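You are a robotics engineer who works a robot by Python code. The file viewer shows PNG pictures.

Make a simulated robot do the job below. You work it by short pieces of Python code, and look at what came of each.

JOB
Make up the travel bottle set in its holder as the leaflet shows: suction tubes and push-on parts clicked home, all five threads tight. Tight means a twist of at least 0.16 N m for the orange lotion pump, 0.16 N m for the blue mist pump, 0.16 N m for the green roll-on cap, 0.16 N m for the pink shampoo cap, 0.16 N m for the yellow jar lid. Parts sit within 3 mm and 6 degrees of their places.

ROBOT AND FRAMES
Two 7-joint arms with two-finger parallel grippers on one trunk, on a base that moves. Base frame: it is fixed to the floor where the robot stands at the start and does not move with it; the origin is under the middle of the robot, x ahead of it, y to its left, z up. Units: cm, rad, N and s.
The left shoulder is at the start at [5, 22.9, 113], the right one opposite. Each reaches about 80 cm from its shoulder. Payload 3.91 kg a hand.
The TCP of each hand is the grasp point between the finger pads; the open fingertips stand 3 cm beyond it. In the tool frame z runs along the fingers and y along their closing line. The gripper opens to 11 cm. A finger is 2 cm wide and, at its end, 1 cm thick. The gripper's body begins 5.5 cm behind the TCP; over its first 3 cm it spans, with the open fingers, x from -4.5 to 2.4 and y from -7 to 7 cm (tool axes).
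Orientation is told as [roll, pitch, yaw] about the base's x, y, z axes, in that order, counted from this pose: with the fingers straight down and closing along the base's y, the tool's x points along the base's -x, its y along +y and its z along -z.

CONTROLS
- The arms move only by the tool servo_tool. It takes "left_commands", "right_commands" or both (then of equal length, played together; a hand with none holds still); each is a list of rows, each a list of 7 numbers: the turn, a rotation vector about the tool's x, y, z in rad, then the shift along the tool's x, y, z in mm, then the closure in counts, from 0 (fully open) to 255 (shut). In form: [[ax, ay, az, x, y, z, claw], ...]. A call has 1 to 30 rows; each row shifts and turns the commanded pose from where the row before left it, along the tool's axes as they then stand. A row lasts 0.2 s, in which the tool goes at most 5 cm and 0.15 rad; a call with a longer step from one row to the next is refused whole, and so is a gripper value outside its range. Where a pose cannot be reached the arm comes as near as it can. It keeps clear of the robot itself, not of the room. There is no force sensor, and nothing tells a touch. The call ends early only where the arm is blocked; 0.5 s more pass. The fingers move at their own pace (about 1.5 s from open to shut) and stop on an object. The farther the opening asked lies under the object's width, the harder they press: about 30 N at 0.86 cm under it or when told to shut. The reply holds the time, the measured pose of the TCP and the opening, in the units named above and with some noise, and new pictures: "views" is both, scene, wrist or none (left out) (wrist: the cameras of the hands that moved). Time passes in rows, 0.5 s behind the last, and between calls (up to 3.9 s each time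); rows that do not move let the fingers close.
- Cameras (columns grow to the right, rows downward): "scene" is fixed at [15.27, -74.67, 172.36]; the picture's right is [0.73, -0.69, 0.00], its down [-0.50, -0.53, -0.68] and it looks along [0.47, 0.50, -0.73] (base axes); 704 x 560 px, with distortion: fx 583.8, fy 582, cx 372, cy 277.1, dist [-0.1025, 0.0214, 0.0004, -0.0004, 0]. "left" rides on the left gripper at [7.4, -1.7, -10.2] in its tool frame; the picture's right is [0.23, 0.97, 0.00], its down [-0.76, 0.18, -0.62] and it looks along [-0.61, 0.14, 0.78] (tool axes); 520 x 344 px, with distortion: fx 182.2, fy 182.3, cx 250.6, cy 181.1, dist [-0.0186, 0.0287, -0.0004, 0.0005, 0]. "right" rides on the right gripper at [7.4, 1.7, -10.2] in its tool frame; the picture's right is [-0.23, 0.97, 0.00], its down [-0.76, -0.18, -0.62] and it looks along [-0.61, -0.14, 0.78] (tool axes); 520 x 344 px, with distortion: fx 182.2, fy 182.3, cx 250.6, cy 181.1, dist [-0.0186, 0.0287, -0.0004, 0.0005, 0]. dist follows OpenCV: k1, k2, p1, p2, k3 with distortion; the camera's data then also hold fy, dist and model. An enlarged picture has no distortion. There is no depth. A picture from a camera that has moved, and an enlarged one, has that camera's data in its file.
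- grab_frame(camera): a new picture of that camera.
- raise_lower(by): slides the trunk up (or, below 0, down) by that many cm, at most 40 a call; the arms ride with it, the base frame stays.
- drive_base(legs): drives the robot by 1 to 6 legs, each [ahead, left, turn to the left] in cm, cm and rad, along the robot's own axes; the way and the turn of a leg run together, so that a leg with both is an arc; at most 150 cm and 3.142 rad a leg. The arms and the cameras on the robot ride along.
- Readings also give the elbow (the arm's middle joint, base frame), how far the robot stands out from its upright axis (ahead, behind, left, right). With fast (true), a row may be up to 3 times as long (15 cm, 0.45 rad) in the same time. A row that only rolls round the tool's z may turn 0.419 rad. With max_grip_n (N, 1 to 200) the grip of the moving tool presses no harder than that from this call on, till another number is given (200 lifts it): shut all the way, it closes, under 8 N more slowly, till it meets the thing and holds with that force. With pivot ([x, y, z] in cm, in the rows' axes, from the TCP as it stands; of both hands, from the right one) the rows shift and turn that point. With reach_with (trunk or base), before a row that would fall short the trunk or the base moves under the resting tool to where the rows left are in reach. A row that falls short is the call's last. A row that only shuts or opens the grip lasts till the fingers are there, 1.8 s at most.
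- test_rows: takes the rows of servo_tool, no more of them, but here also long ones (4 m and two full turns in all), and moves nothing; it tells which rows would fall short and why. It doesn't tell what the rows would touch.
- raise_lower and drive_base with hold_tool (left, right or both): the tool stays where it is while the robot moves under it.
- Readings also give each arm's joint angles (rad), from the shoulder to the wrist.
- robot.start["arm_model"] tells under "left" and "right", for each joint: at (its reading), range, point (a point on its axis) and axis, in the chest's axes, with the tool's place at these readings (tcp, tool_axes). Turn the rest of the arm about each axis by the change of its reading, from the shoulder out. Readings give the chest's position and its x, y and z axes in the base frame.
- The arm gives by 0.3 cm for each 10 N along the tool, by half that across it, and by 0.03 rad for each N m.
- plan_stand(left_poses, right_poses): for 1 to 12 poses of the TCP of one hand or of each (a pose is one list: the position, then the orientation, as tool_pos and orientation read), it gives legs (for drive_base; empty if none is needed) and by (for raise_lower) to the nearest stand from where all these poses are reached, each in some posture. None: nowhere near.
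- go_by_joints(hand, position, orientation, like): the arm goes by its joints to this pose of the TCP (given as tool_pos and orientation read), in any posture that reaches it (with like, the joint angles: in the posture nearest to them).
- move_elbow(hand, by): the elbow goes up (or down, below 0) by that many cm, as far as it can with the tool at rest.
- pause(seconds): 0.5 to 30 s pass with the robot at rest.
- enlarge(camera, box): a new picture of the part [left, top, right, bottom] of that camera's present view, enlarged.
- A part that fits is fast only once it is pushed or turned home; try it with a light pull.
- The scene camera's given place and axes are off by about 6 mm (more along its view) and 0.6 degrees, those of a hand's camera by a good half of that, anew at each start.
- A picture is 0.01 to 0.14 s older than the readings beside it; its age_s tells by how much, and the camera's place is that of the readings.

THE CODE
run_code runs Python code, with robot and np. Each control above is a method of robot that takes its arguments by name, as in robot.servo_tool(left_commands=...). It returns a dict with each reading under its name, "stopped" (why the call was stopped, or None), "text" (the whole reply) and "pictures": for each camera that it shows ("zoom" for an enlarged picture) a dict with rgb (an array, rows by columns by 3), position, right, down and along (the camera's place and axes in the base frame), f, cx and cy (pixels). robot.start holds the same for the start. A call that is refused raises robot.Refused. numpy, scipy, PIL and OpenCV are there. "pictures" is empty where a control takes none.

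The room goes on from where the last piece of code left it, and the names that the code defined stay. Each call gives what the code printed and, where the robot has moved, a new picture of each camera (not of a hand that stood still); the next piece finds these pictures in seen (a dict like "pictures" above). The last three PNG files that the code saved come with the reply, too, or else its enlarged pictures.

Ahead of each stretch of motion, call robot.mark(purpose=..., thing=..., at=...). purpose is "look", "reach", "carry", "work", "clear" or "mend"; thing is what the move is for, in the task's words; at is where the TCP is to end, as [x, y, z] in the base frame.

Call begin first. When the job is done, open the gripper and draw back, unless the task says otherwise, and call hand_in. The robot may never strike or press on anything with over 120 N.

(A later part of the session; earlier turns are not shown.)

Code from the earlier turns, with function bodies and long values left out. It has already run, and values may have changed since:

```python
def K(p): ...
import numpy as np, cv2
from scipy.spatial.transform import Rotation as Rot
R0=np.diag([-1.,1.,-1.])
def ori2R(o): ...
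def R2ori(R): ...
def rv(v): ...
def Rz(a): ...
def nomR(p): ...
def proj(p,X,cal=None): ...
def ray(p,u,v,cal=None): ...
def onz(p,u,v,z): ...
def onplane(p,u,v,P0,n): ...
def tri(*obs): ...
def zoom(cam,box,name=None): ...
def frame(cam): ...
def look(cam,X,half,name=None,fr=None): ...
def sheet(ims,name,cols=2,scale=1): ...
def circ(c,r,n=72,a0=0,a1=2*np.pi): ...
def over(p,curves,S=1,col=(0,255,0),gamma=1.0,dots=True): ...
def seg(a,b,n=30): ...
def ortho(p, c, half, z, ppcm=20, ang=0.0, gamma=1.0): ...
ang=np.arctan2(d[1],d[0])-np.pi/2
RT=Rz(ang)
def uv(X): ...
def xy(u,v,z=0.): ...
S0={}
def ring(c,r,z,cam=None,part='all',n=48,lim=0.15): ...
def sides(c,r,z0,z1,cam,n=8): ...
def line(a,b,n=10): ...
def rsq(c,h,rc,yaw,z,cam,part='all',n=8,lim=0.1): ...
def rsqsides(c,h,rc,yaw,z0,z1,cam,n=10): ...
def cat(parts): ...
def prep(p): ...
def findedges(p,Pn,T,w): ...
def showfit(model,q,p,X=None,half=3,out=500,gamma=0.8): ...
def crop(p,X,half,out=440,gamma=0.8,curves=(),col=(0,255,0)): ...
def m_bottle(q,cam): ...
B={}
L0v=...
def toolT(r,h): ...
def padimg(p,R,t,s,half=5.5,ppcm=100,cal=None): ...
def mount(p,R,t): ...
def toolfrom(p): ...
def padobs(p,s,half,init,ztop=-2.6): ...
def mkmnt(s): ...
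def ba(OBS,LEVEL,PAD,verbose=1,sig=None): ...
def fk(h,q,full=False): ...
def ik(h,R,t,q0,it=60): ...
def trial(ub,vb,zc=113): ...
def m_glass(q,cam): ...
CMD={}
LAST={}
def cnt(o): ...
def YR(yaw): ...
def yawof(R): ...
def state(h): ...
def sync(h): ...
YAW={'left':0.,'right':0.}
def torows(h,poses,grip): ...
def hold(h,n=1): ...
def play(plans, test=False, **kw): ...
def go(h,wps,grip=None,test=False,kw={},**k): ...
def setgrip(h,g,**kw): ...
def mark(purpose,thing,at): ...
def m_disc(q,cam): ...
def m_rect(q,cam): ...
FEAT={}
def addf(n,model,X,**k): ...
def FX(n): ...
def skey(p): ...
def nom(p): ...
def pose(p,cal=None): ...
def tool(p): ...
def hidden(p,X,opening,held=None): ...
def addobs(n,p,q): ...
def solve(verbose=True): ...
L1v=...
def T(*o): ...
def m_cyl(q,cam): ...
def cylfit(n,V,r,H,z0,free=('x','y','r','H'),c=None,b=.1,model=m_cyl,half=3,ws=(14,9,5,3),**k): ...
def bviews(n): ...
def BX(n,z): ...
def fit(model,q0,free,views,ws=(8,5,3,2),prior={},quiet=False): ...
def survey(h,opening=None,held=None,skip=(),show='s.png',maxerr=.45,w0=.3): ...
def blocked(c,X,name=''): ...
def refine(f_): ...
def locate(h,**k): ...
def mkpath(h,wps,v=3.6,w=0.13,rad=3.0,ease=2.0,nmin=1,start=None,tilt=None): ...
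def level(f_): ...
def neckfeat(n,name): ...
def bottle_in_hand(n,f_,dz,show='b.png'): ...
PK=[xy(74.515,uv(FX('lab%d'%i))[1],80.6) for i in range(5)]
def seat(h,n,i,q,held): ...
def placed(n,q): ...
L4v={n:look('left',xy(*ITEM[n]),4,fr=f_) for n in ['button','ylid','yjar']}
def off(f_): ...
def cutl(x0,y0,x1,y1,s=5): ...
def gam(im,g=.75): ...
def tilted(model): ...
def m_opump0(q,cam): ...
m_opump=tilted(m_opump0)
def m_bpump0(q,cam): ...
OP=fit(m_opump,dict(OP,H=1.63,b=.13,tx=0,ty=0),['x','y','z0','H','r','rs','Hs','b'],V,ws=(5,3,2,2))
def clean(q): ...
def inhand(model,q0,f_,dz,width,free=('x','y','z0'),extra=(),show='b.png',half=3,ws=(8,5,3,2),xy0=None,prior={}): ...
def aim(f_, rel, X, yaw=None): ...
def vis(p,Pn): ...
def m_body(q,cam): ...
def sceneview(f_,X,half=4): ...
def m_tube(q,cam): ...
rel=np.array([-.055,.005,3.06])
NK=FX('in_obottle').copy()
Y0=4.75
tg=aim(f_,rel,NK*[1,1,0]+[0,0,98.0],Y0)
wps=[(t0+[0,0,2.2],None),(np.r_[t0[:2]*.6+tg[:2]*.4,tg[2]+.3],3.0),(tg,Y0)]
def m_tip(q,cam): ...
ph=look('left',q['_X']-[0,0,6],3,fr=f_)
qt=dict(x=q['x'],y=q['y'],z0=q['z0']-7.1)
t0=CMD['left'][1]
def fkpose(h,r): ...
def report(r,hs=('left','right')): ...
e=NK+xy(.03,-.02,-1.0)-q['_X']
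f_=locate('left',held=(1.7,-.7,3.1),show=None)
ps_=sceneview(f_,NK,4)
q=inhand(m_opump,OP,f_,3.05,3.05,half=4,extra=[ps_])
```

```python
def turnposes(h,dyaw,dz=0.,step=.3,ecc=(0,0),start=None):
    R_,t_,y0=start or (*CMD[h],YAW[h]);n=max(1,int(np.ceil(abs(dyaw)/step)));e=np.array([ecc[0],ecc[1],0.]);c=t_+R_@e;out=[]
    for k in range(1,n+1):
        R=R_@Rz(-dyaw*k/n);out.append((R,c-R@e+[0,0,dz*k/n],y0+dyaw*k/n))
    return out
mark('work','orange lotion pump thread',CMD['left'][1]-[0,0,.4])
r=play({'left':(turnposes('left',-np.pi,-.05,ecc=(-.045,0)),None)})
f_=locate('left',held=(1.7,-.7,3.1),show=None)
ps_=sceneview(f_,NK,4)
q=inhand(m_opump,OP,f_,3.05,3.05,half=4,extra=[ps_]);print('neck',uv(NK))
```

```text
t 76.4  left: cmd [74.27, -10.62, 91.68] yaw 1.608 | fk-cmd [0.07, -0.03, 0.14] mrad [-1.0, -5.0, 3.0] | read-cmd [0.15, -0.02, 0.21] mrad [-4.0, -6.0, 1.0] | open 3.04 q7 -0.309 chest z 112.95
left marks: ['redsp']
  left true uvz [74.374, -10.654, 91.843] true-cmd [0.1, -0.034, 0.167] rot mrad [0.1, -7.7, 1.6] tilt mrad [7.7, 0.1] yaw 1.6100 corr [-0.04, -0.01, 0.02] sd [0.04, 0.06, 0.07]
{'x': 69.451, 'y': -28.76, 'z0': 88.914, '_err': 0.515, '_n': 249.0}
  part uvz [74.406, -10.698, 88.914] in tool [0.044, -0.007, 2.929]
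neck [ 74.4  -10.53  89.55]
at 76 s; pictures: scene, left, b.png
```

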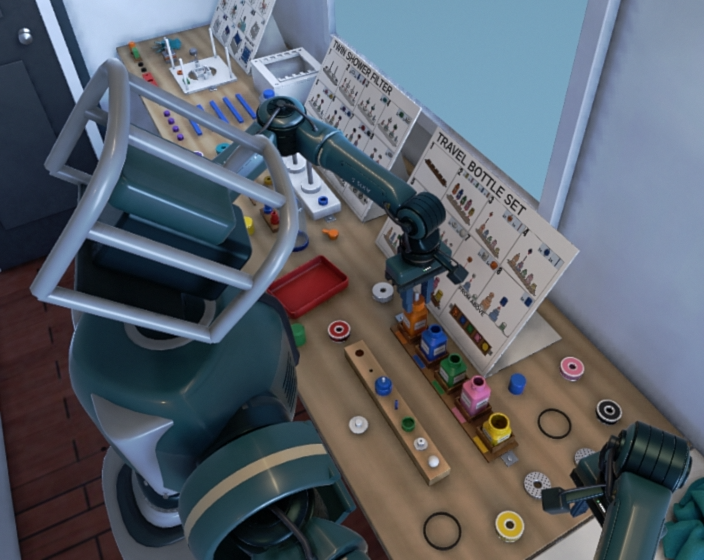

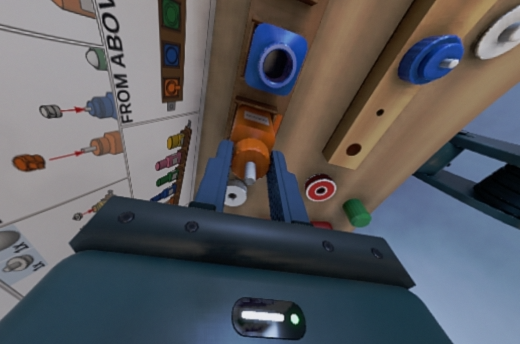

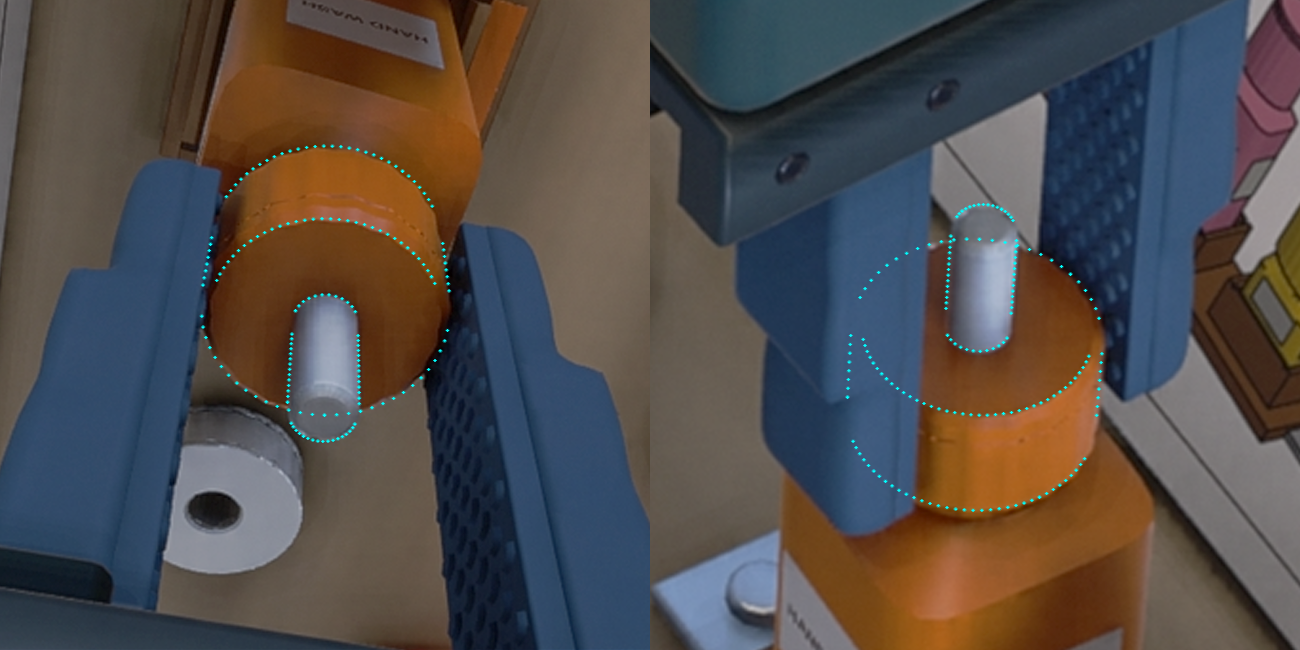

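```python
r=play({'left':(turnposes('left',-2.55,-.16,ecc=(-.03,0)),None)})
f_=locate('left',held=(1.7,-.7,3.1),show=None)
ps_=sceneview(f_,NK,4)
q=inhand(m_opump,OP,f_,3.05,3.05,half=4,show=None)
sheet([showfit(m_opump,q,p,half=4,out=650) for p in(q['_p'],ps_)],'b.png',2)
```

```text
t 78.7  left: cmd [74.26, -10.57, 91.52] yaw -0.942 | fk-cmd [-0.11, -0.11, 0.19] mrad [3.0, -2.0, -0.0] | read-cmd [0.01, -0.05, 0.32] mrad [2.0, -2.0, 1.0] | open 3.04 q7 -2.859 chest z 112.87
left marks: ['whsp', 'lab0', 'lab1', 'lab2', 'btube', 'nozzle']
  left true uvz [74.378, -10.596, 91.742] true-cmd [0.122, -0.03, 0.226] rot mrad [0.3, -3.7, -0.2] tilt mrad [3.7, 0.3] yaw -0.9418 corr [0.02, 0.0, 0.02] sd [0.01, 0.01, 0.01]
{'x': 69.471, 'y': -28.711, 'z0': 88.673, '_err': 0.339, '_n': 130.0}
  part uvz [74.412, -10.646, 88.673] in tool [-0.054, -0.011, 3.069]
at 79 s; pictures: scene, left, b.png
```

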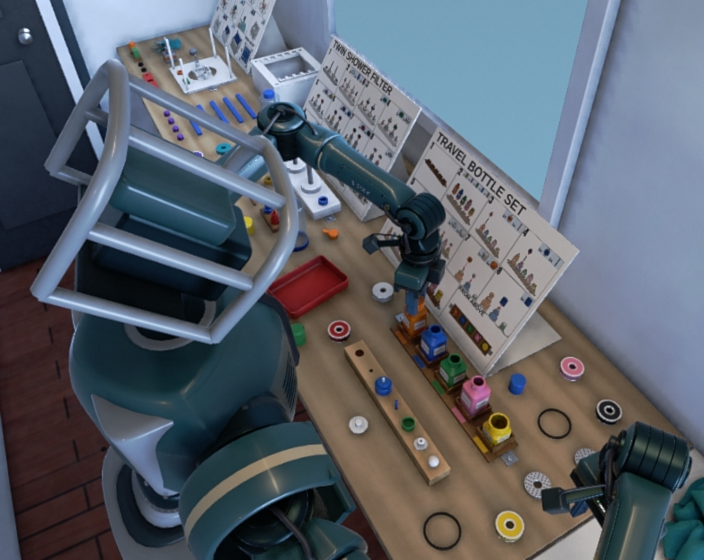

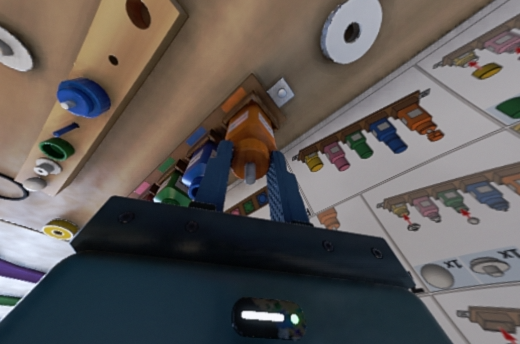

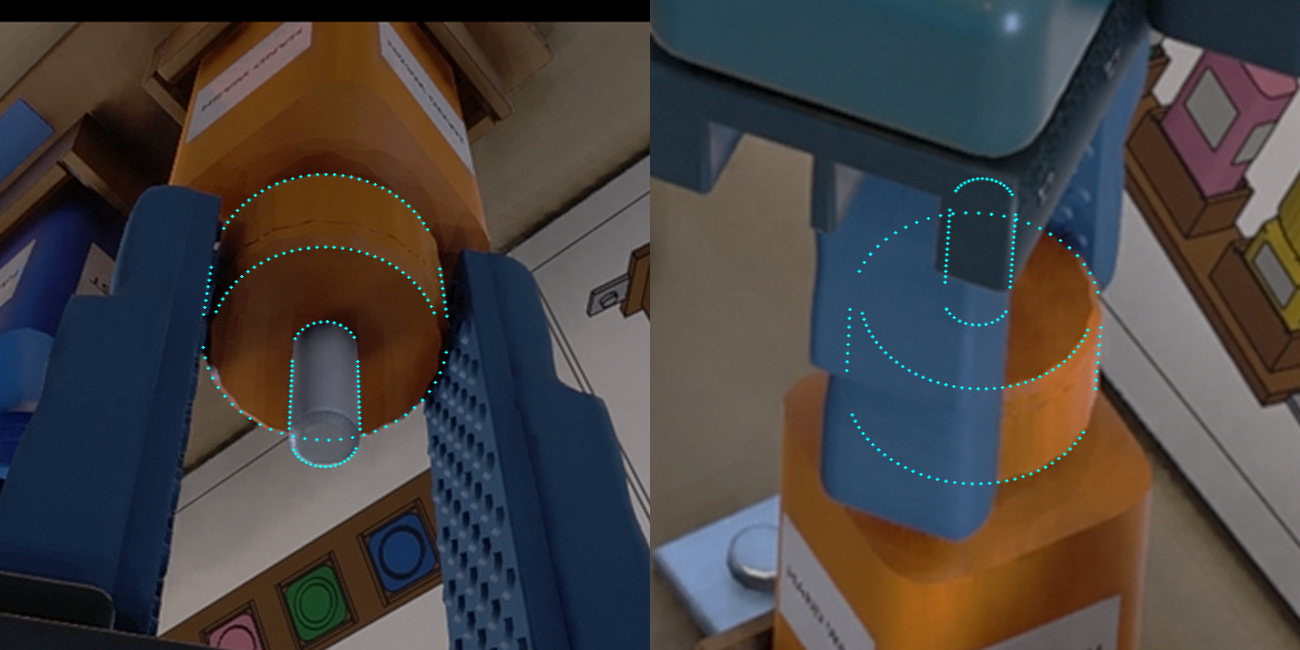

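```python
def chain(h,*fs):
    ps=[];g=[];st=(*CMD[h],YAW[h])
    for f,gr in fs:
        p=[st] if f is None else f(st);ps+=p;g+=[gr]*len(p);st=p[-1]
    return ps,g
def recenter(st,c):
    return (st[0],np.r_[c[:2],st[1][2]],st[2])
PITCH=.33
ax=PK[0]*[1,1,0]+xy(-.1,.04)   # pocket middle in the present map
c=ax-off(f_)*[1,1,0];print(uv(c),uv(CMD['left'][1]))
ps,g=chain('left',(None,cnt(4.2)),(lambda s:turnposes('left',5.69,.33,step=.41,start=s),cnt(4.2)),(None,255))
r=play({'left':(ps,g)},max_grip_n=18)
r=play({'left':(turnposes('left',-1.6,-1.6/6.283*PITCH),None)})
r=play({'left':(turnposes('left',-1.55,-1.55/6.283*PITCH),None)})
f_=locate('left',held=(1.7,-.7,3.1),show=None)
ps_=sceneview(f_,NK,4)
q=inhand(m_opump,OP,f_,3.05,3.05,half=4,show=None)
sheet([showfit(m_opump,q,p,half=4,out=650) for p in(q['_p'],ps_)],'b.png',2)
```

```text
[ 74.29 -10.54   0.  ] [ 74.26 -10.57  91.52]
t 83.2  left: cmd [74.26, -10.57, 91.85] yaw 4.748 | fk-cmd [0.13, -0.04, 0.09] mrad [2.0, -2.0, -0.0] | read-cmd [0.14, -0.01, -0.06] mrad [2.0, -1.0, 3.0] | open 3.04 q7 2.822 chest z 113.28
t 84.8  left: cmd [74.26, -10.57, 91.76] yaw 3.148 | fk-cmd [-0.01, -0.1, 0.03] mrad [-4.0, -4.0, -1.0] | read-cmd [0.17, -0.01, -0.02] mrad [-5.0, -5.0, -2.0] | open 3.04 q7 1.223 chest z 113.07
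t 86.5  left: cmd [74.26, -10.57, 91.68] yaw 1.598 | fk-cmd [0.16, -0.06, -0.06] mrad [-2.0, -1.0, -1.0] | read-cmd [0.05, -0.08, 0.05] mrad [0.0, -1.0, -2.0] | open 3.04 q7 -0.325 chest z 112.85
left marks: ['redsp']
  left true uvz [74.371, -10.591, 91.587] true-cmd [0.115, -0.024, -0.093] rot mrad [-0.1, 0.0, -2.1] tilt mrad [-0.0, -0.1] yaw 1.5963 corr [0.08, 0.03, -0.02] sd [0.04, 0.06, 0.07]
{'x': 69.468, 'y': -28.545, 'z0': 88.549, '_err': 0.189, '_n': 131.0}
  part uvz [74.368, -10.485, 88.549] in tool [-0.105, 0.0, 3.039]
at 86 s; pictures: scene, left, b.png
```

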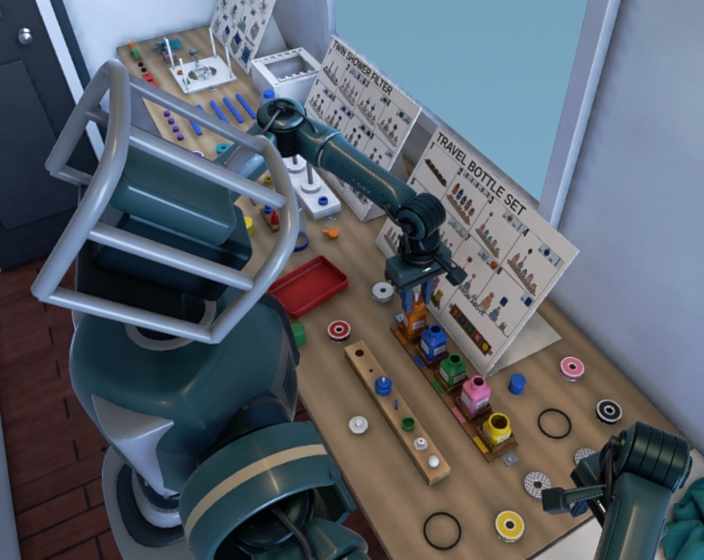

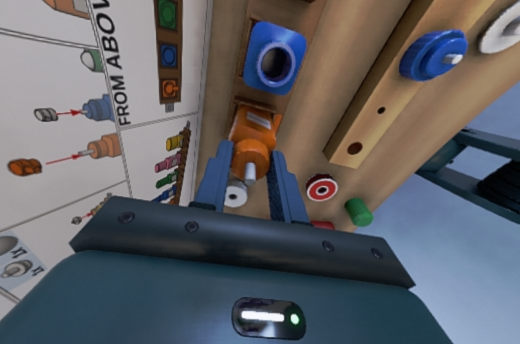

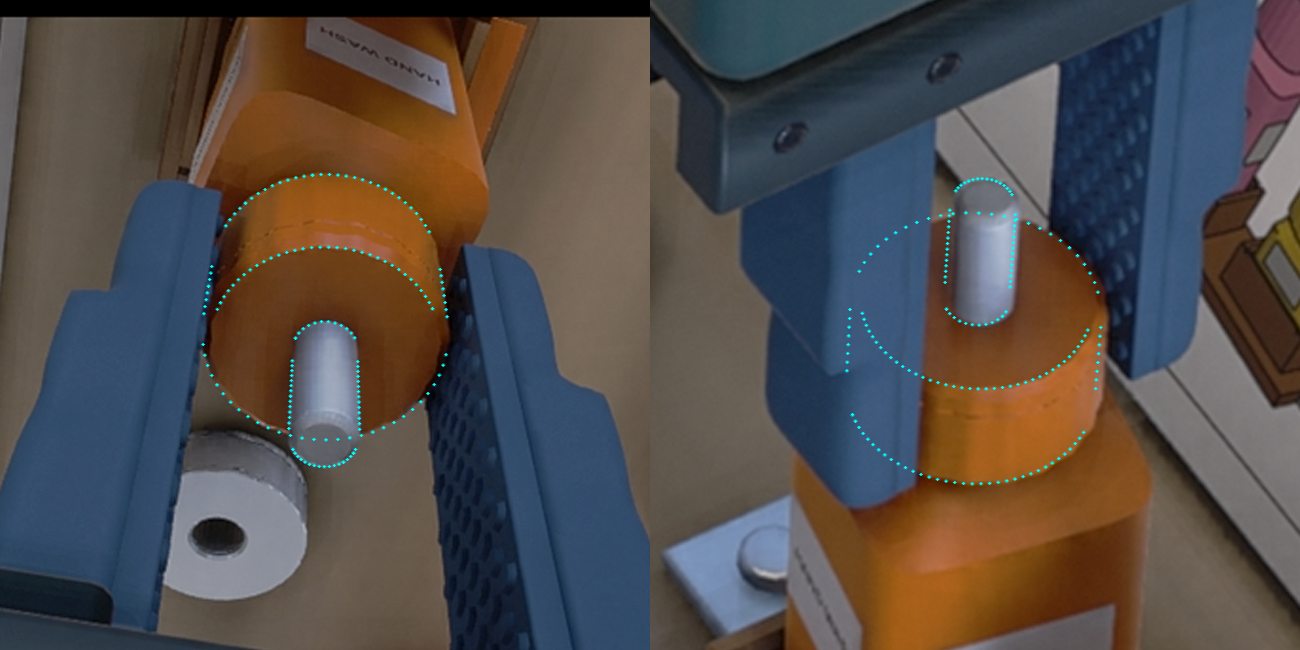

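```python
def m_body2(q,cam):
    c=(q['x'],q['y']);z0=q['z0']
    out=[rsqsides(c,q['h'],q['rc'],q['yaw'],z0+q.get('zl',3.2),z0+q['hb']-.3,cam),rsq(c,q['h'],q['rc'],q['yaw'],z0+q['hb'],cam,'near',lim=-.3)]
    for k in range(4):
        R=Rz(q['yaw']+k*np.pi/2);n_=R[:,0];o=np.array([c[0],c[1],z0])+n_*(q['h']+.02);d=cam-o
        if n_@d/np.linalg.norm(d[:2])>.3:
            C=[o+R[:,1]*a*q['lw']+[0,0,b] for a,b in((-1,q['l0']),(1,q['l0']),(1,q['l1']),(-1,q['l1']))]
            out+=[line(C[i],C[(i+1)%4],12) for i in range(4)]
        else: out+=[(np.zeros((48,3))+o,np.tile([0,0,1.],(48,1)),np.zeros(48,bool))]
    return out
m_body2t=tilted(m_body2)
LBL={};ims=[]
for n in B:
    # label size from the start pictures
    b=clean(B[n]);c=FX('nk_'+n);y0={'obottle':.294,'gbottle':-.147,'pbottle':-.294,'yjar':.492,'bbottle':-.81}[n]
    hb=b['hb'];l0,l1={'obottle':(3.4,5.7),'gbottle':(2.4,4.4),'pbottle':(3.2,5.4),'yjar':(1.6,2.6),'bbottle':(3.0,5.1)}[n]
    b.update(x=c[0],y=c[1],z0=c[2]-b['H'],yaw=y0,lw=1.2,l0=l0,l1=l1,zl=1)
    V=[S0[n]] if n!='yjar' else [L4v['yjar'],L0v['yjar']]
    k=fit(m_body2,b,['lw','l0','l1'],V,ws=(14,8,4,2));LBL[n]={a:k[a] for a in('lw','l0','l1')};ims.append(showfit(m_body2,k,V[0],half=4.5,out=320))
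sheet(ims,'a.png',5)
def bottlepose(n,views,yaw0=0,show='b.png',free=('x','y','yaw','z0')):
    b=clean(B[n]);b.update(LBL[n]);i=['obottle','bbottle','gbottle','pbottle','yjar'].index(n)
    c=xy(74.45,uv(FX('lab%d'%i))[1]);b.update(x=c[0],y=c[1],z0=80.67 if n!='yjar' else 80.75,yaw=ang+yaw0,tx=0,ty=0,zl=3.2 if n!='yjar' else 2.3)
    k=fit(m_body2t,b,list(free),views,ws=(12,8,4,2),quiet=True)
    print(' ',n,'uvz',uv([k['x'],k['y'],k['z0']]).round(2).tolist(),'yaw deg',round(np.degrees(k['yaw']-ang),1),'tilt',round(k['tx'],3),round(k['ty'],3),'err',round(k['_err'],2))
    if show: sheet([showfit(m_body2t,k,p,half=4.5,out=600) for p in views],show,2)
    return k
ph=look('left',NK-[0,0,4],5,fr=f_);ph['hide']=(3.05,(1.6,-.7,3.1));nom(ph)
ps2=sceneview(f_,NK-[0,0,3],5)
k=bottlepose('obottle',[ps2,ph],-.12,free=('x','y','yaw','z0','tx','ty'))
```

```text
{'lw': 1.218, 'l0': 3.313, 'l1': 5.36, '_err': 0.159, '_n': 138.0}
{'lw': 1.209, 'l0': 2.336, 'l1': 4.371, '_err': 0.18, '_n': 139.0}
{'lw': 1.208, 'l0': 3.139, 'l1': 5.168, '_err': 0.16, '_n': 139.0}
{'lw': 1.207, 'l0': 1.841, 'l1': 2.977, '_err': 0.208, '_n': 184.0}
{'lw': 1.21, 'l0': 2.936, 'l1': 4.958, '_err': 0.188, '_n': 93.0}
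  obottle uvz [74.42, -10.62, 80.73] yaw deg -9.8 tilt -0.013 -0.001 err 0.34
at 86 s; pictures: a.png, b.png
```

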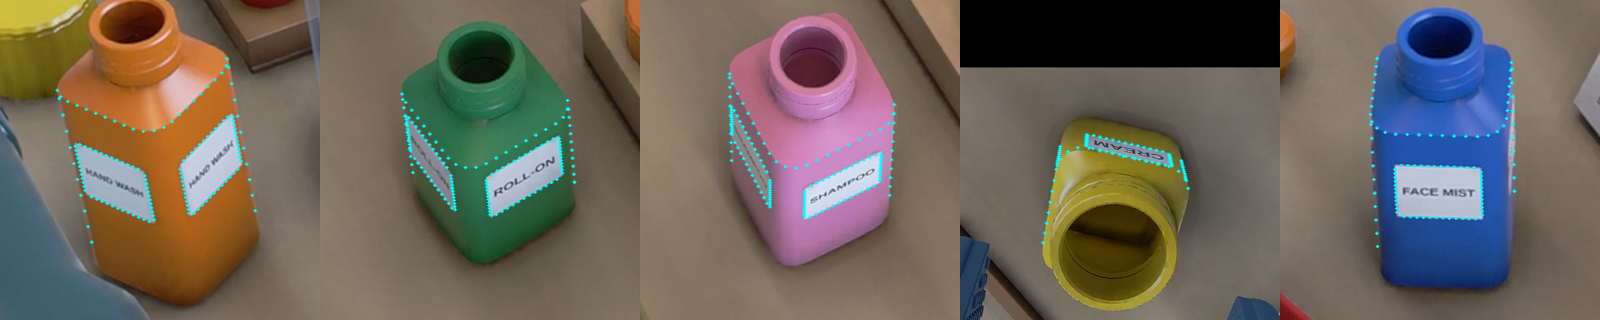

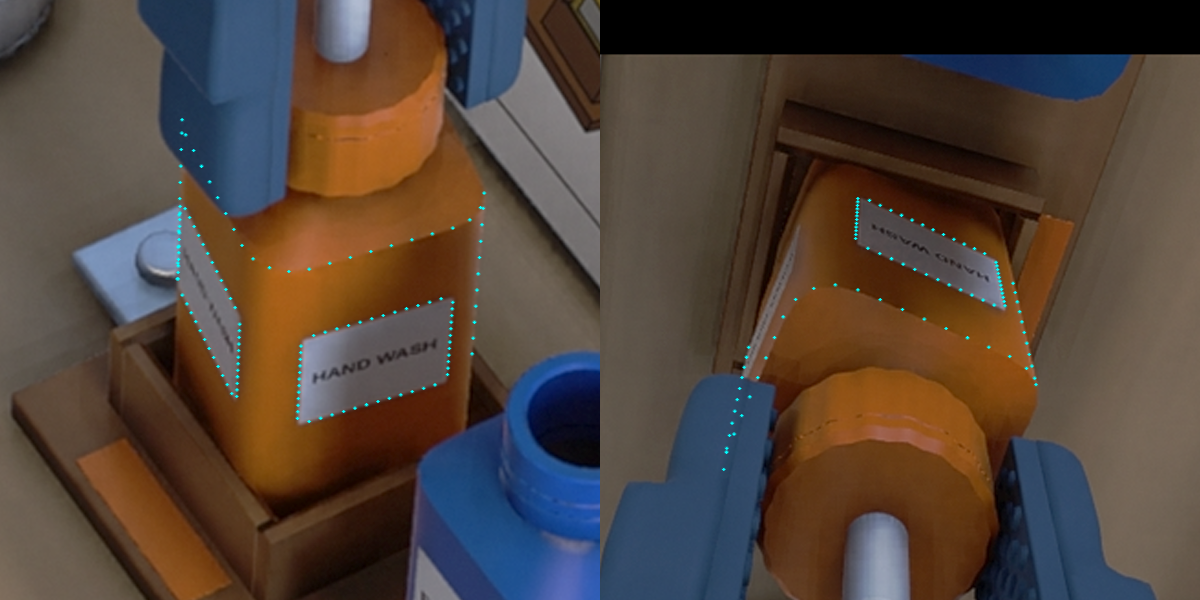

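```python
def pumpcheck(model,Q,n,width=3.05,dz=3.05,name='b.png'):
    f_=locate('left',held=(1.7,-.7,3.1),show=None)
    q=inhand(model,Q,f_,dz,width,half=3,show=None)
    return f_,q
prev=q['_p']
r=play({'left':(turnposes('left',-1.25,-1.25/6.283*.3,step=.25),None)})
f_,q=pumpcheck(m_opump,OP,'obottle');p1=q['_p']
def unwrap(q,p,r,z0,z1,a0=-1.3,a1=1.3,ppc=200):
    # side of a held round part, by angle in the tool frame
    R,t=tool(p);a=np.arange(a0,a1,1/(ppc*r));z=np.arange(z1,z0,-1/ppc);A,Z=np.meshgrid(a,z)
    c=R.T@(q['_X']-t);Pp=np.stack([c[0]+r*np.cos(A),c[1]+r*np.sin(A),c[2]-Z],-1).reshape(-1,3)@R.T+t
    u=proj(p,Pp).astype(np.float32).reshape(*A.shape,2);return cv2.remap(p['rgb'],u[...,0],u[...,1],cv2.INTER_CUBIC)
def topview(q,p,z,half=1.8,ppc=160):
    R,t=tool(p);a=np.arange(-half,half,1/ppc);Yg,Xg=np.meshgrid(a,-a);c=R.T@(q['_X']-t)
    Pp=np.stack([c[0]+Xg,c[1]+Yg,np.full(Xg.shape,c[2]-z)],-1).reshape(-1,3)@R.T+t
    u=proj(p,Pp).astype(np.float32).reshape(*Xg.shape,2);return gam(cv2.remap(p['rgb'],u[...,0],u[...,1],cv2.INTER_CUBIC),.6)
sheet([gam(crop(p,tool(p)[1]+tool(p)[0]@[0,0,1.8],2.2,700)['rgb'],.6) for p in(prev,p1)],'b.png',2)
```

```text
t 88.0  left: cmd [74.26, -10.57, 91.62] yaw 0.348 | fk-cmd [0.01, -0.03, -0.09] mrad [-2.0, 2.0, -6.0] | read-cmd [-0.04, 0.04, 0.13] mrad [-2.0, 0.0, -6.0] | open 3.03 q7 -1.58 chest z 113.15
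left marks: ['redsp', 'whsp', 'lab0', 'lab1', 'in_gbottle', 'in_bbottle']
  left true uvz [74.353, -10.576, 91.607] true-cmd [0.097, -0.01, -0.014] rot mrad [-2.6, -0.5, -6.5] tilt mrad [0.5, -2.6] yaw 0.3419 corr [-0.03, -0.07, 0.16] sd [0.01, 0.01, 0.01]
{'x': 69.525, 'y': -28.622, 'z0': 88.59, '_err': 0.329, '_n': 127.0}
  part uvz [74.442, -10.546, 88.59] in tool [-0.096, 0.006, 3.016]
at 88 s; pictures: scene, left, b.png
```

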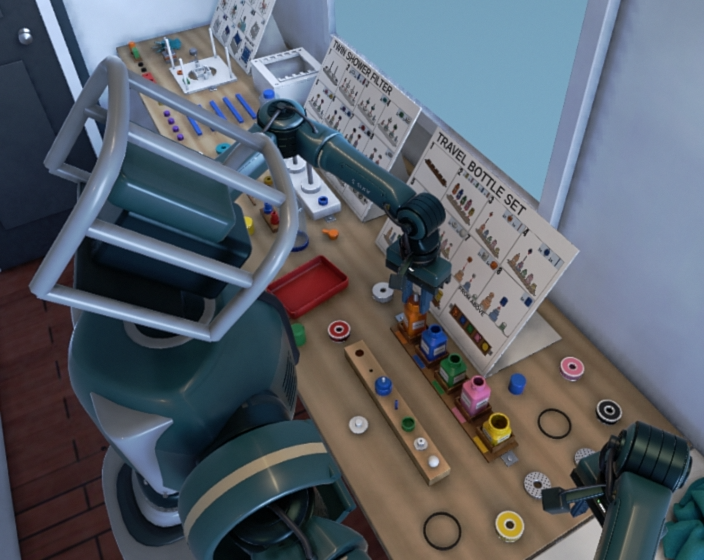

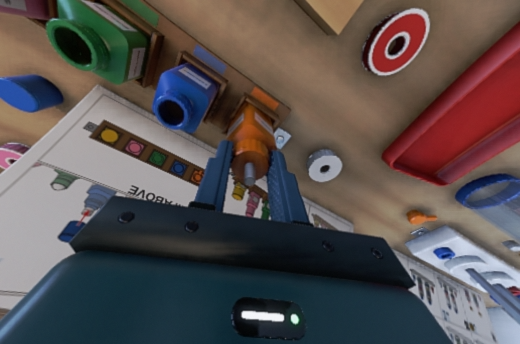

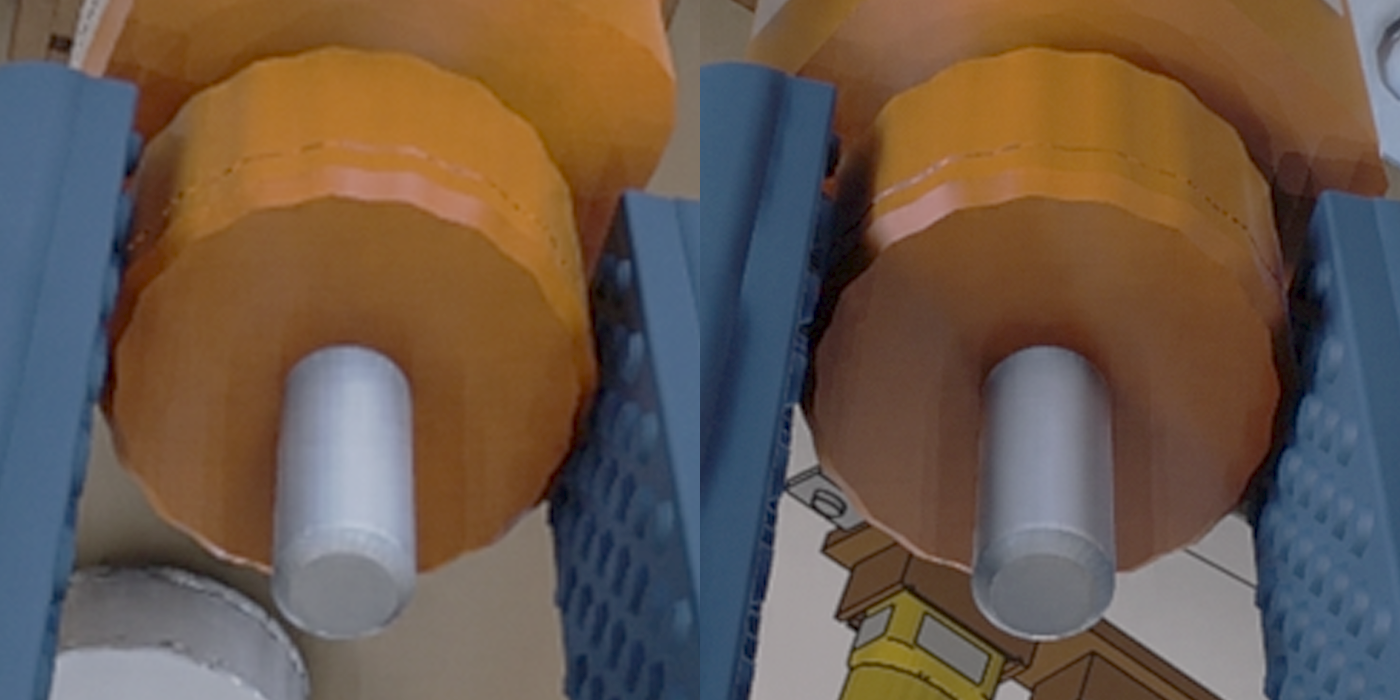

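```python
def gap(n,model,q,f_,yaw0=-.15,show='b.png',held=(1.6,-.7,3.1)):
    c=q['_X'];ps2=sceneview(f_,c-[0,0,1.5],5);w=f_['hide'][0]
    ph=look(f_['cam'],c-[0,0,3],5,fr=f_);ph['hide']=(w,held);nom(ph)
    k=bottlepose(n,[ps2,ph],yaw0,free=('x','y','yaw','z0','tx','ty'),show=None)
    q2=fit(model,clean(q),['x','y','z0'],[ps2,q['_p']],ws=(4,3,2),quiet=True)
    print('  cap',uv([q2['x'],q2['y'],q2['z0']]).round(2).tolist(),'above bottle base',round(q2['z0']-k['z0'],3))
    if show: sheet([showfit(m_body2t,k,ps2,X=c-[0,0,1.5],half=4.5,out=700),showfit(model,q2,ps2,X=c-[0,0,1.5],half=4.5,out=700)],show,2)
    return k,q2
k,q2=gap('obottle',m_opump,q,f_)
def ribs(p,X,r,zz,R=None,a0=-np.pi,a1=np.pi,w=.12):
    # radius of the edge near r at height zz, by angle about the axis in frame R
    R=tool(p)[0]@R0 if R is None else R
    a=np.arange(a0,a1,.01);N=np.stack([np.cos(a),np.sin(a),0*a],1)@R.T;rr=np.arange(r-w,r+w,.004)
    Pp=(X+[0,0,zz])+rr[None,:,None]*N[:,None];u=proj(p,Pp.reshape(-1,3)).astype(np.float32).reshape(len(a),len(rr),2)
    im=cv2.remap(prep(p),u[...,0],u[...,1],cv2.INTER_CUBIC);im=cv2.GaussianBlur(im,(0,0),1.5)
    g=np.linalg.norm(np.gradient(im,axis=1),axis=2);return a,rr[g.argmax(1)],g.max(1)
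p=L1v['opump'];a,rr,g=ribs(p,np.array([OP['x'],OP['y'],OP['z0']]),1.43,OP['H'],R=np.eye(3),w=.08)
F=np.abs([np.sum((rr-rr.mean())*np.exp(1j*n*a)) for n in range(40)]);print('ribs',F[8:].argmax()+8,F[8:].round(1))
```

```text
obottle uvz [74.39, -10.62, 80.72] yaw deg -9.8 tilt -0.006 0.012 err 0.17
  cap [74.47, -10.53, 88.54] above bottle base 7.821
ribs 19 [0.5 0.7 0.6 0.2 0.6 1.1 1.5 1.1 0.9 2.  0.1 3.8 0.6 1.5 1.7 1.6 0.7 1.5 0.7 0.8 0.2 0.5 0.3 0.9 1.2 0.7 0.  0.8 0.2 0.8 0.9 0.3]
at 88 s; pictures: b.png
```

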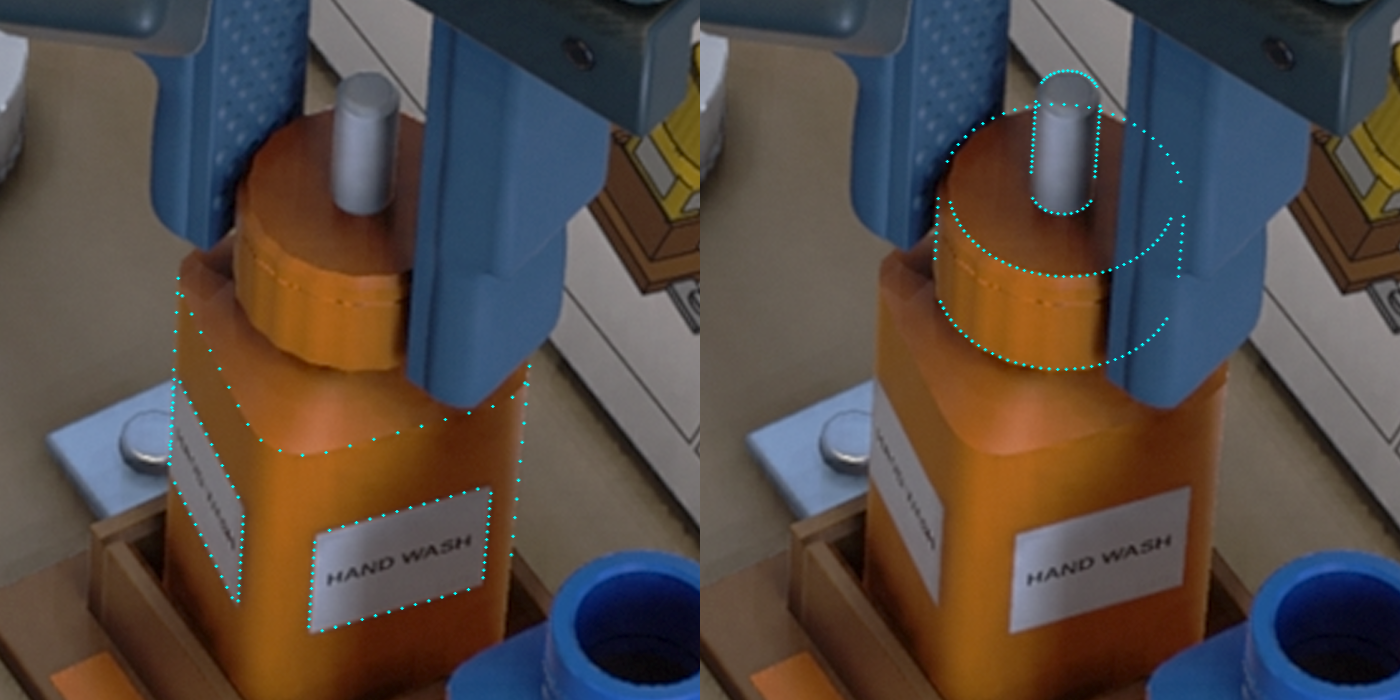

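```python
def ribphase(q,r,zz,n,a0=-.9,a1=.9):
    p=q['_p'];R=tool(p)[0]@np.diag([1.,-1,-1]);a,rr,g=ribs(p,q['_X'],r,zz,R=R,a0=a0,a1=a1,w=.07)
    A=np.stack([np.cos(n*a),np.sin(n*a),1+0*a,np.cos(a),np.sin(a)],1);c=np.linalg.lstsq(A*g[:,None]**.5,rr*g**.5,rcond=None)[0]
    print('  rib phase %.3f rad (spacing %.3f), size %.3f'%(np.arctan2(c[1],c[0])/n,2*np.pi/n,np.hypot(c[0],c[1])))
ribphase(q,1.43,OP['H'],19)
r=play({'left':(turnposes('left',-1.15,-.17,step=.25),None)})
f_,q=pumpcheck(m_opump,OP,'obottle');ribphase(q,1.43,OP['H'],19)
```

```text
rib phase -0.044 rad (spacing 0.331), size 0.011
t 89.3  left: cmd [74.26, -10.57, 91.45] yaw -0.802 | fk-cmd [0.12, 0.03, 0.1] mrad [-4.0, -4.0, -2.0] | read-cmd [0.06, -0.02, 0.13] mrad [-2.0, 1.0, -2.0] | open 3.03 q7 -2.726 chest z 112.97
left marks: ['whsp', 'lab0', 'lab1', 'lab2', 'btube', 'nozzle']
  left true uvz [74.365, -10.494, 91.513] true-cmd [0.109, 0.072, 0.062] rot mrad [-4.5, -1.2, -2.9] tilt mrad [1.2, -4.5] yaw -0.8045 corr [0.11, -0.01, 0.05] sd [0.01, 0.01, 0.01]
{'x': 69.538, 'y': -28.676, 'z0': 88.412, '_err': 0.394, '_n': 129.0}
  part uvz [74.469, -10.595, 88.412] in tool [-0.132, 0.012, 3.101]
  rib phase -0.024 rad (spacing 0.331), size 0.011
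at 89 s; pictures: scene, left, 582_zoom.png, 583_zoom.png, 584_zoom.png
```

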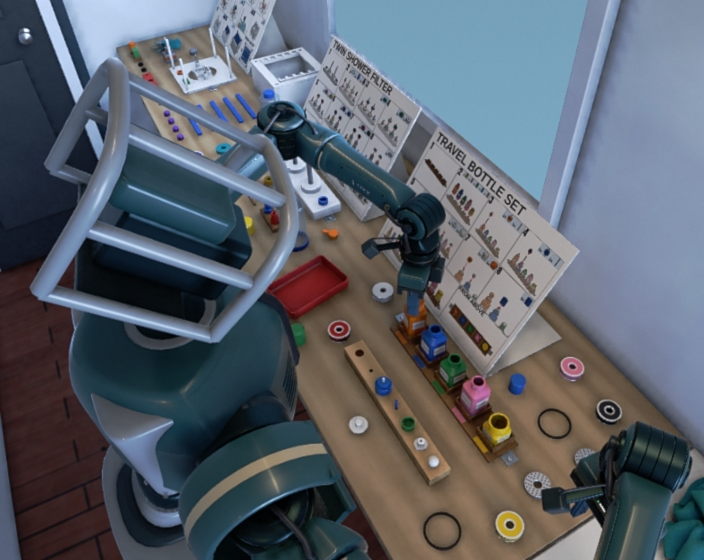

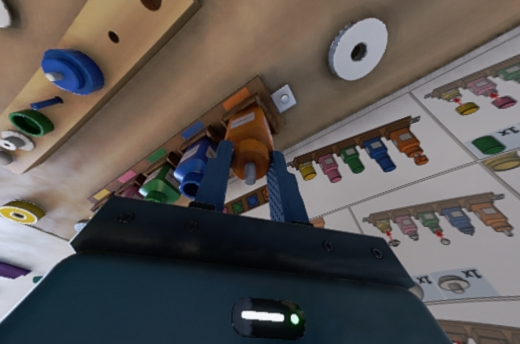

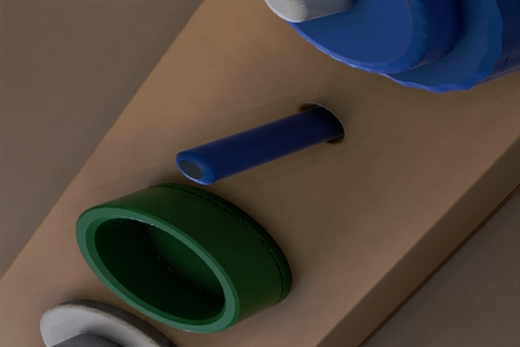

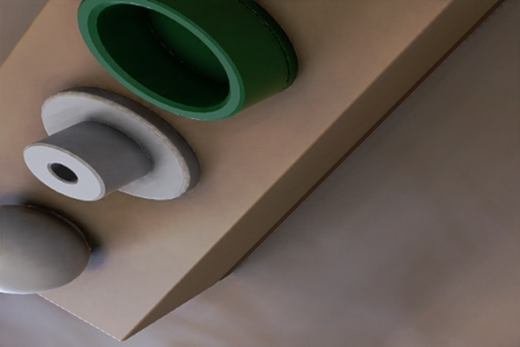

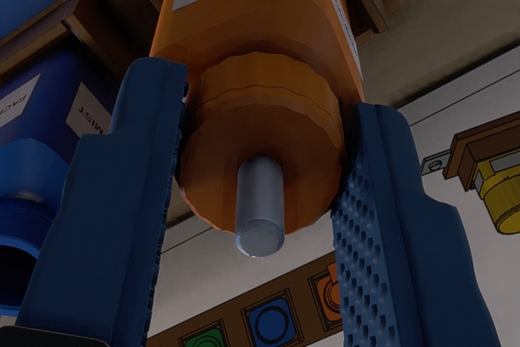

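```python
ps,g=chain('left',(None,cnt(4.2)),(lambda s:turnposes('left',4.05,.1,step=.41,start=s),cnt(4.2)),(None,255))
r=play({'left':(ps,g)})
f_,q=pumpcheck(m_opump,OP,'obottle');ribphase(q,1.43,OP['H'],19)
r=play({'left':(turnposes('left',-1.5,-.12,step=.25),None)})
f_,q=pumpcheck(m_opump,OP,'obottle');ribphase(q,1.43,OP['H'],19)
k,q2=gap('obottle',m_opump,q,f_)
```

```text
t 93.1  left: cmd [74.26, -10.57, 91.55] yaw 3.248 | fk-cmd [0.13, -0.0, -0.01] mrad [-1.0, -2.0, -2.0] | read-cmd [0.1, -0.04, 0.06] mrad [1.0, -3.0, -4.0] | open 3.02 q7 1.321 chest z 112.93
left marks: ['whsp', 'in_yjar']
  left true uvz [74.4, -10.475, 91.426] true-cmd [0.145, 0.091, -0.125] rot mrad [-0.0, -1.6, -4.3] tilt mrad [1.6, -0.0] yaw 3.2441 corr [-0.04, -0.05, 0.08] sd [0.02, 0.05, 0.03]
{'x': 69.427, 'y': -28.528, 'z0': 88.333, '_err': 0.379, '_n': 127.0}
  part uvz [74.325, -10.479, 88.333] in tool [-0.08, -0.004, 3.092]
  rib phase 0.012 rad (spacing 0.331), size 0.011
t 94.7  left: cmd [74.26, -10.57, 91.43] yaw 1.748 | fk-cmd [0.09, -0.06, 0.0] mrad [-2.0, -4.0, 5.0] | read-cmd [0.07, -0.09, -0.0] mrad [-3.0, -4.0, 3.0] | open 3.02 q7 -0.168 chest z 112.98
left marks: []
  left true uvz [74.372, -10.591, 91.391] true-cmd [0.116, -0.025, -0.04] rot mrad [-1.1, -4.0, 3.3] tilt mrad [4.0, -1.1] yaw 1.7517 corr [0.0, 0.0, -0.0] sd [0.09, 0.09, 0.09]
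{'x': 69.457, 'y': -28.588, 'z0': 88.34, '_err': 0.273, '_n': 126.0}
  part uvz [74.368, -10.53, 88.34] in tool [-0.067, 0.004, 3.05]
  rib phase 0.100 rad (spacing 0.331), size 0.012
  obottle uvz [74.4, -10.64, 80.73] yaw deg -10.0 tilt -0.009 0.001 err 0.4
  cap [74.39, -10.57, 88.41] above bottle base 7.676
at 95 s; pictures: scene, left, b.png
```

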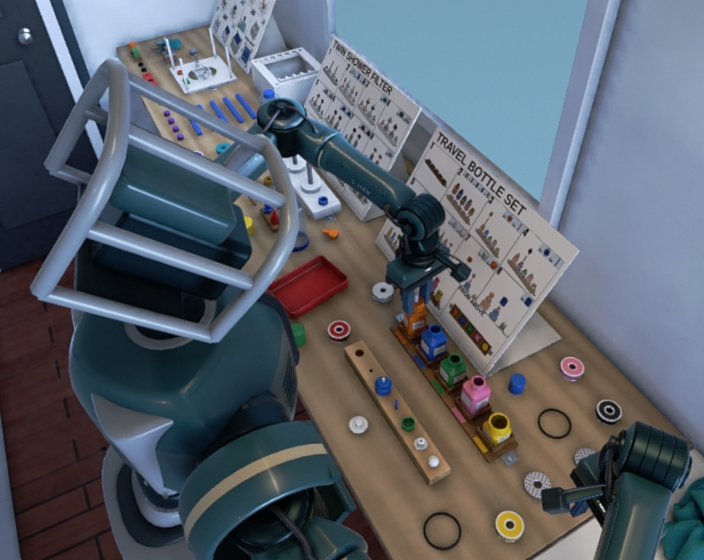

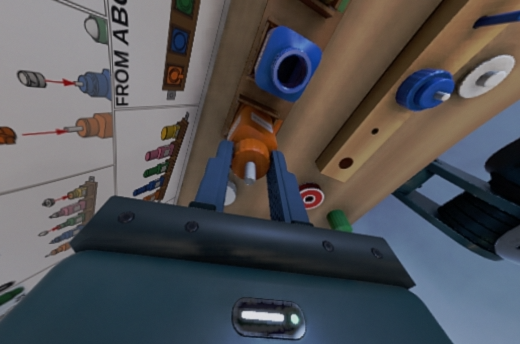

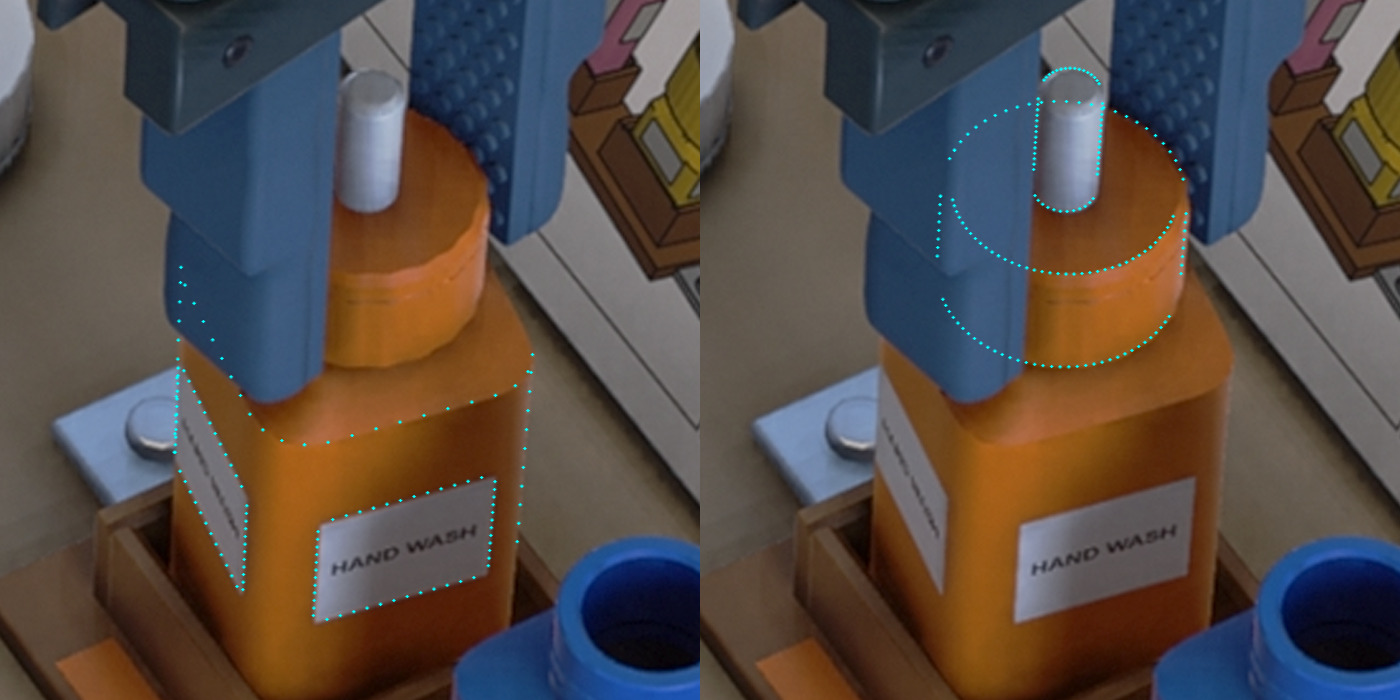

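```python
r=play({'left':(hold('left')+turnposes('left',-.45,0,step=.09),None)},max_grip_n=200)
f_,q=pumpcheck(m_opump,OP,'obottle');ribphase(q,1.43,OP['H'],19)
k,q2=gap('obottle',m_opump,q,f_)
```

```text
t 96.3  left: cmd [74.26, -10.57, 91.43] yaw 1.298 | fk-cmd [0.0, 0.05, -0.06] mrad [1.0, -3.0, 1.0] | read-cmd [0.08, -0.05, -0.0] mrad [1.0, -3.0, 2.0] | open 3.02 q7 -0.62 chest z 112.86
left marks: ['redsp', 'lab0', 'in_bbottle']
  left true uvz [74.419, -10.608, 91.482] true-cmd [0.164, -0.042, 0.051] rot mrad [0.2, -4.1, 0.5] tilt mrad [4.1, 0.2] yaw 1.2989 corr [0.07, -0.02, 0.07] sd [0.01, 0.01, 0.03]
{'x': 69.502, 'y': -28.663, 'z0': 88.428, '_err': 0.298, '_n': 129.0}
  part uvz [74.431, -10.591, 88.428] in tool [-0.016, 0.005, 3.053]
  rib phase 0.118 rad (spacing 0.331), size 0.011
  obottle uvz [74.41, -10.6, 80.66] yaw deg -10.1 tilt -0.004 0.004 err 0.19
  cap [74.43, -10.56, 88.36] above bottle base 7.698
at 96 s; pictures: scene, left, b.png
```

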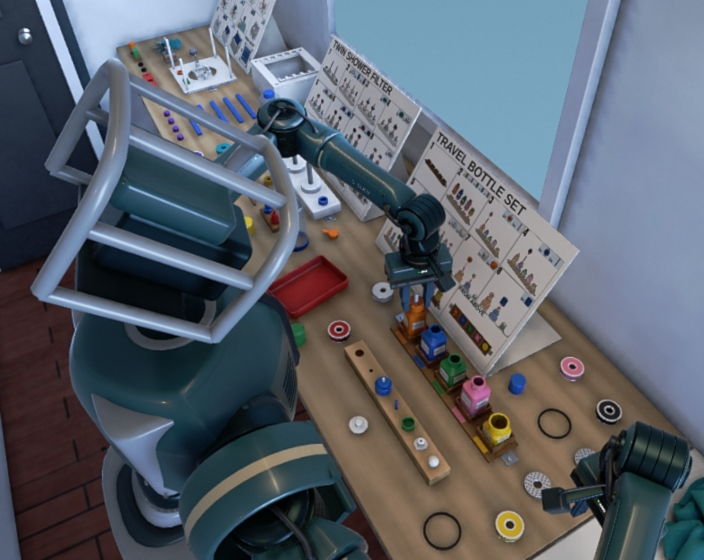

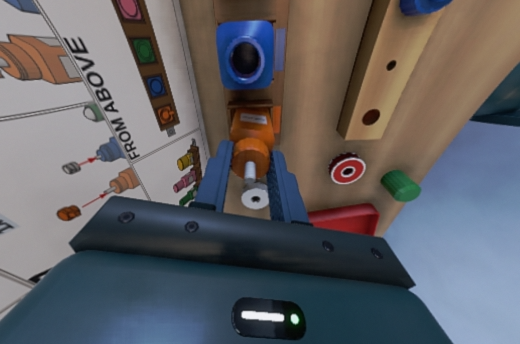

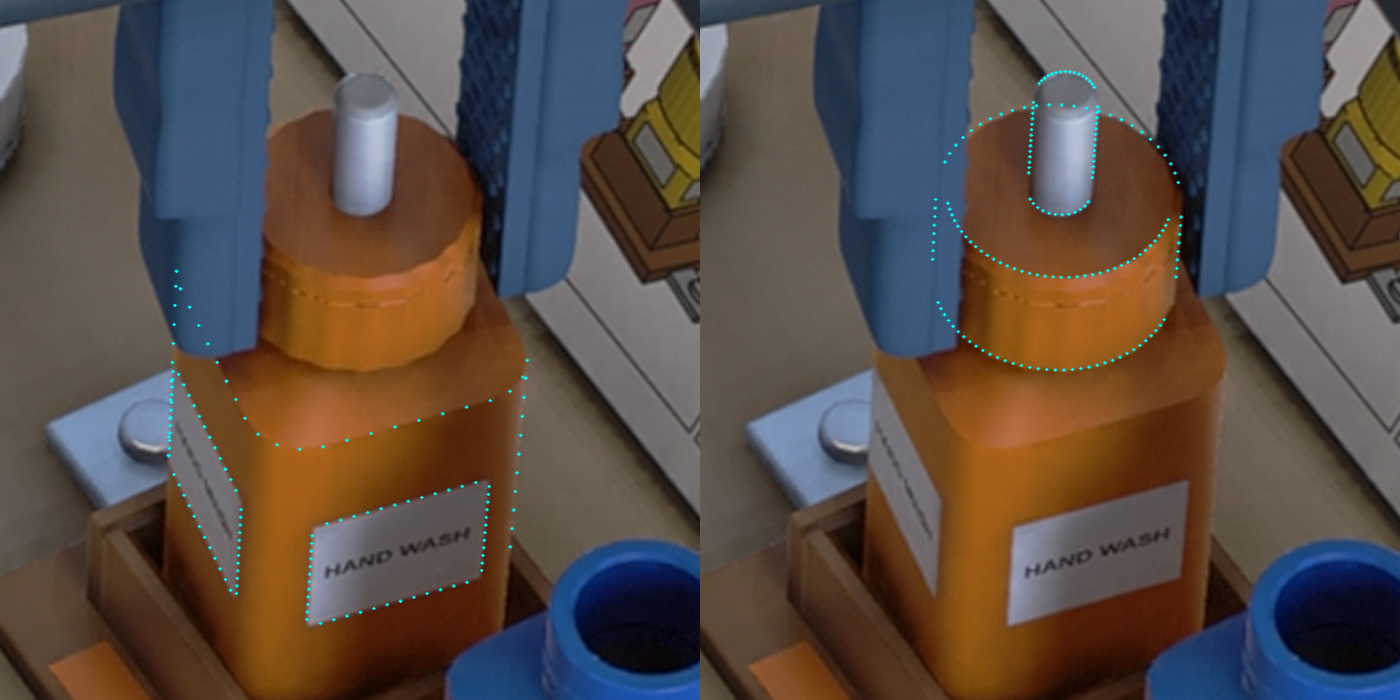

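```python
r=play({'left':(turnposes('left',-.165,0,step=.06),None)})
f_,q=pumpcheck(m_opump,OP,'obottle');ribphase(q,1.43,OP['H'],19)
k,q2=gap('obottle',m_opump,q,f_)
```

```text
t 97.2  left: cmd [74.26, -10.57, 91.43] yaw 1.133 | fk-cmd [0.05, 0.11, -0.06] mrad [1.0, -2.0, 18.0] | read-cmd [0.03, 0.09, 0.05] mrad [-2.0, -2.0, 15.0] | open 2.98 q7 -0.771 chest z 112.86
left marks: ['redsp', 'lab0', 'lab1', 'in_bbottle']
  left true uvz [74.413, -10.587, 91.471] true-cmd [0.158, -0.02, 0.04] rot mrad [0.6, -3.2, 16.1] tilt mrad [3.1, 0.7] yaw 1.1495 corr [0.02, 0.03, -0.0] sd [0.01, 0.01, 0.02]
{'x': 69.489, 'y': -28.656, 'z0': 88.397, '_err': 0.276, '_n': 132.0}
  part uvz [74.417, -10.588, 88.397] in tool [0.006, 0.005, 3.074]
  rib phase -0.059 rad (spacing 0.331), size 0.011
  obottle uvz [74.41, -10.59, 80.66] yaw deg -10.2 tilt -0.003 0.002 err 0.21
  cap [74.42, -10.57, 88.36] above bottle base 7.701
at 97 s; pictures: scene, left, b.png
```

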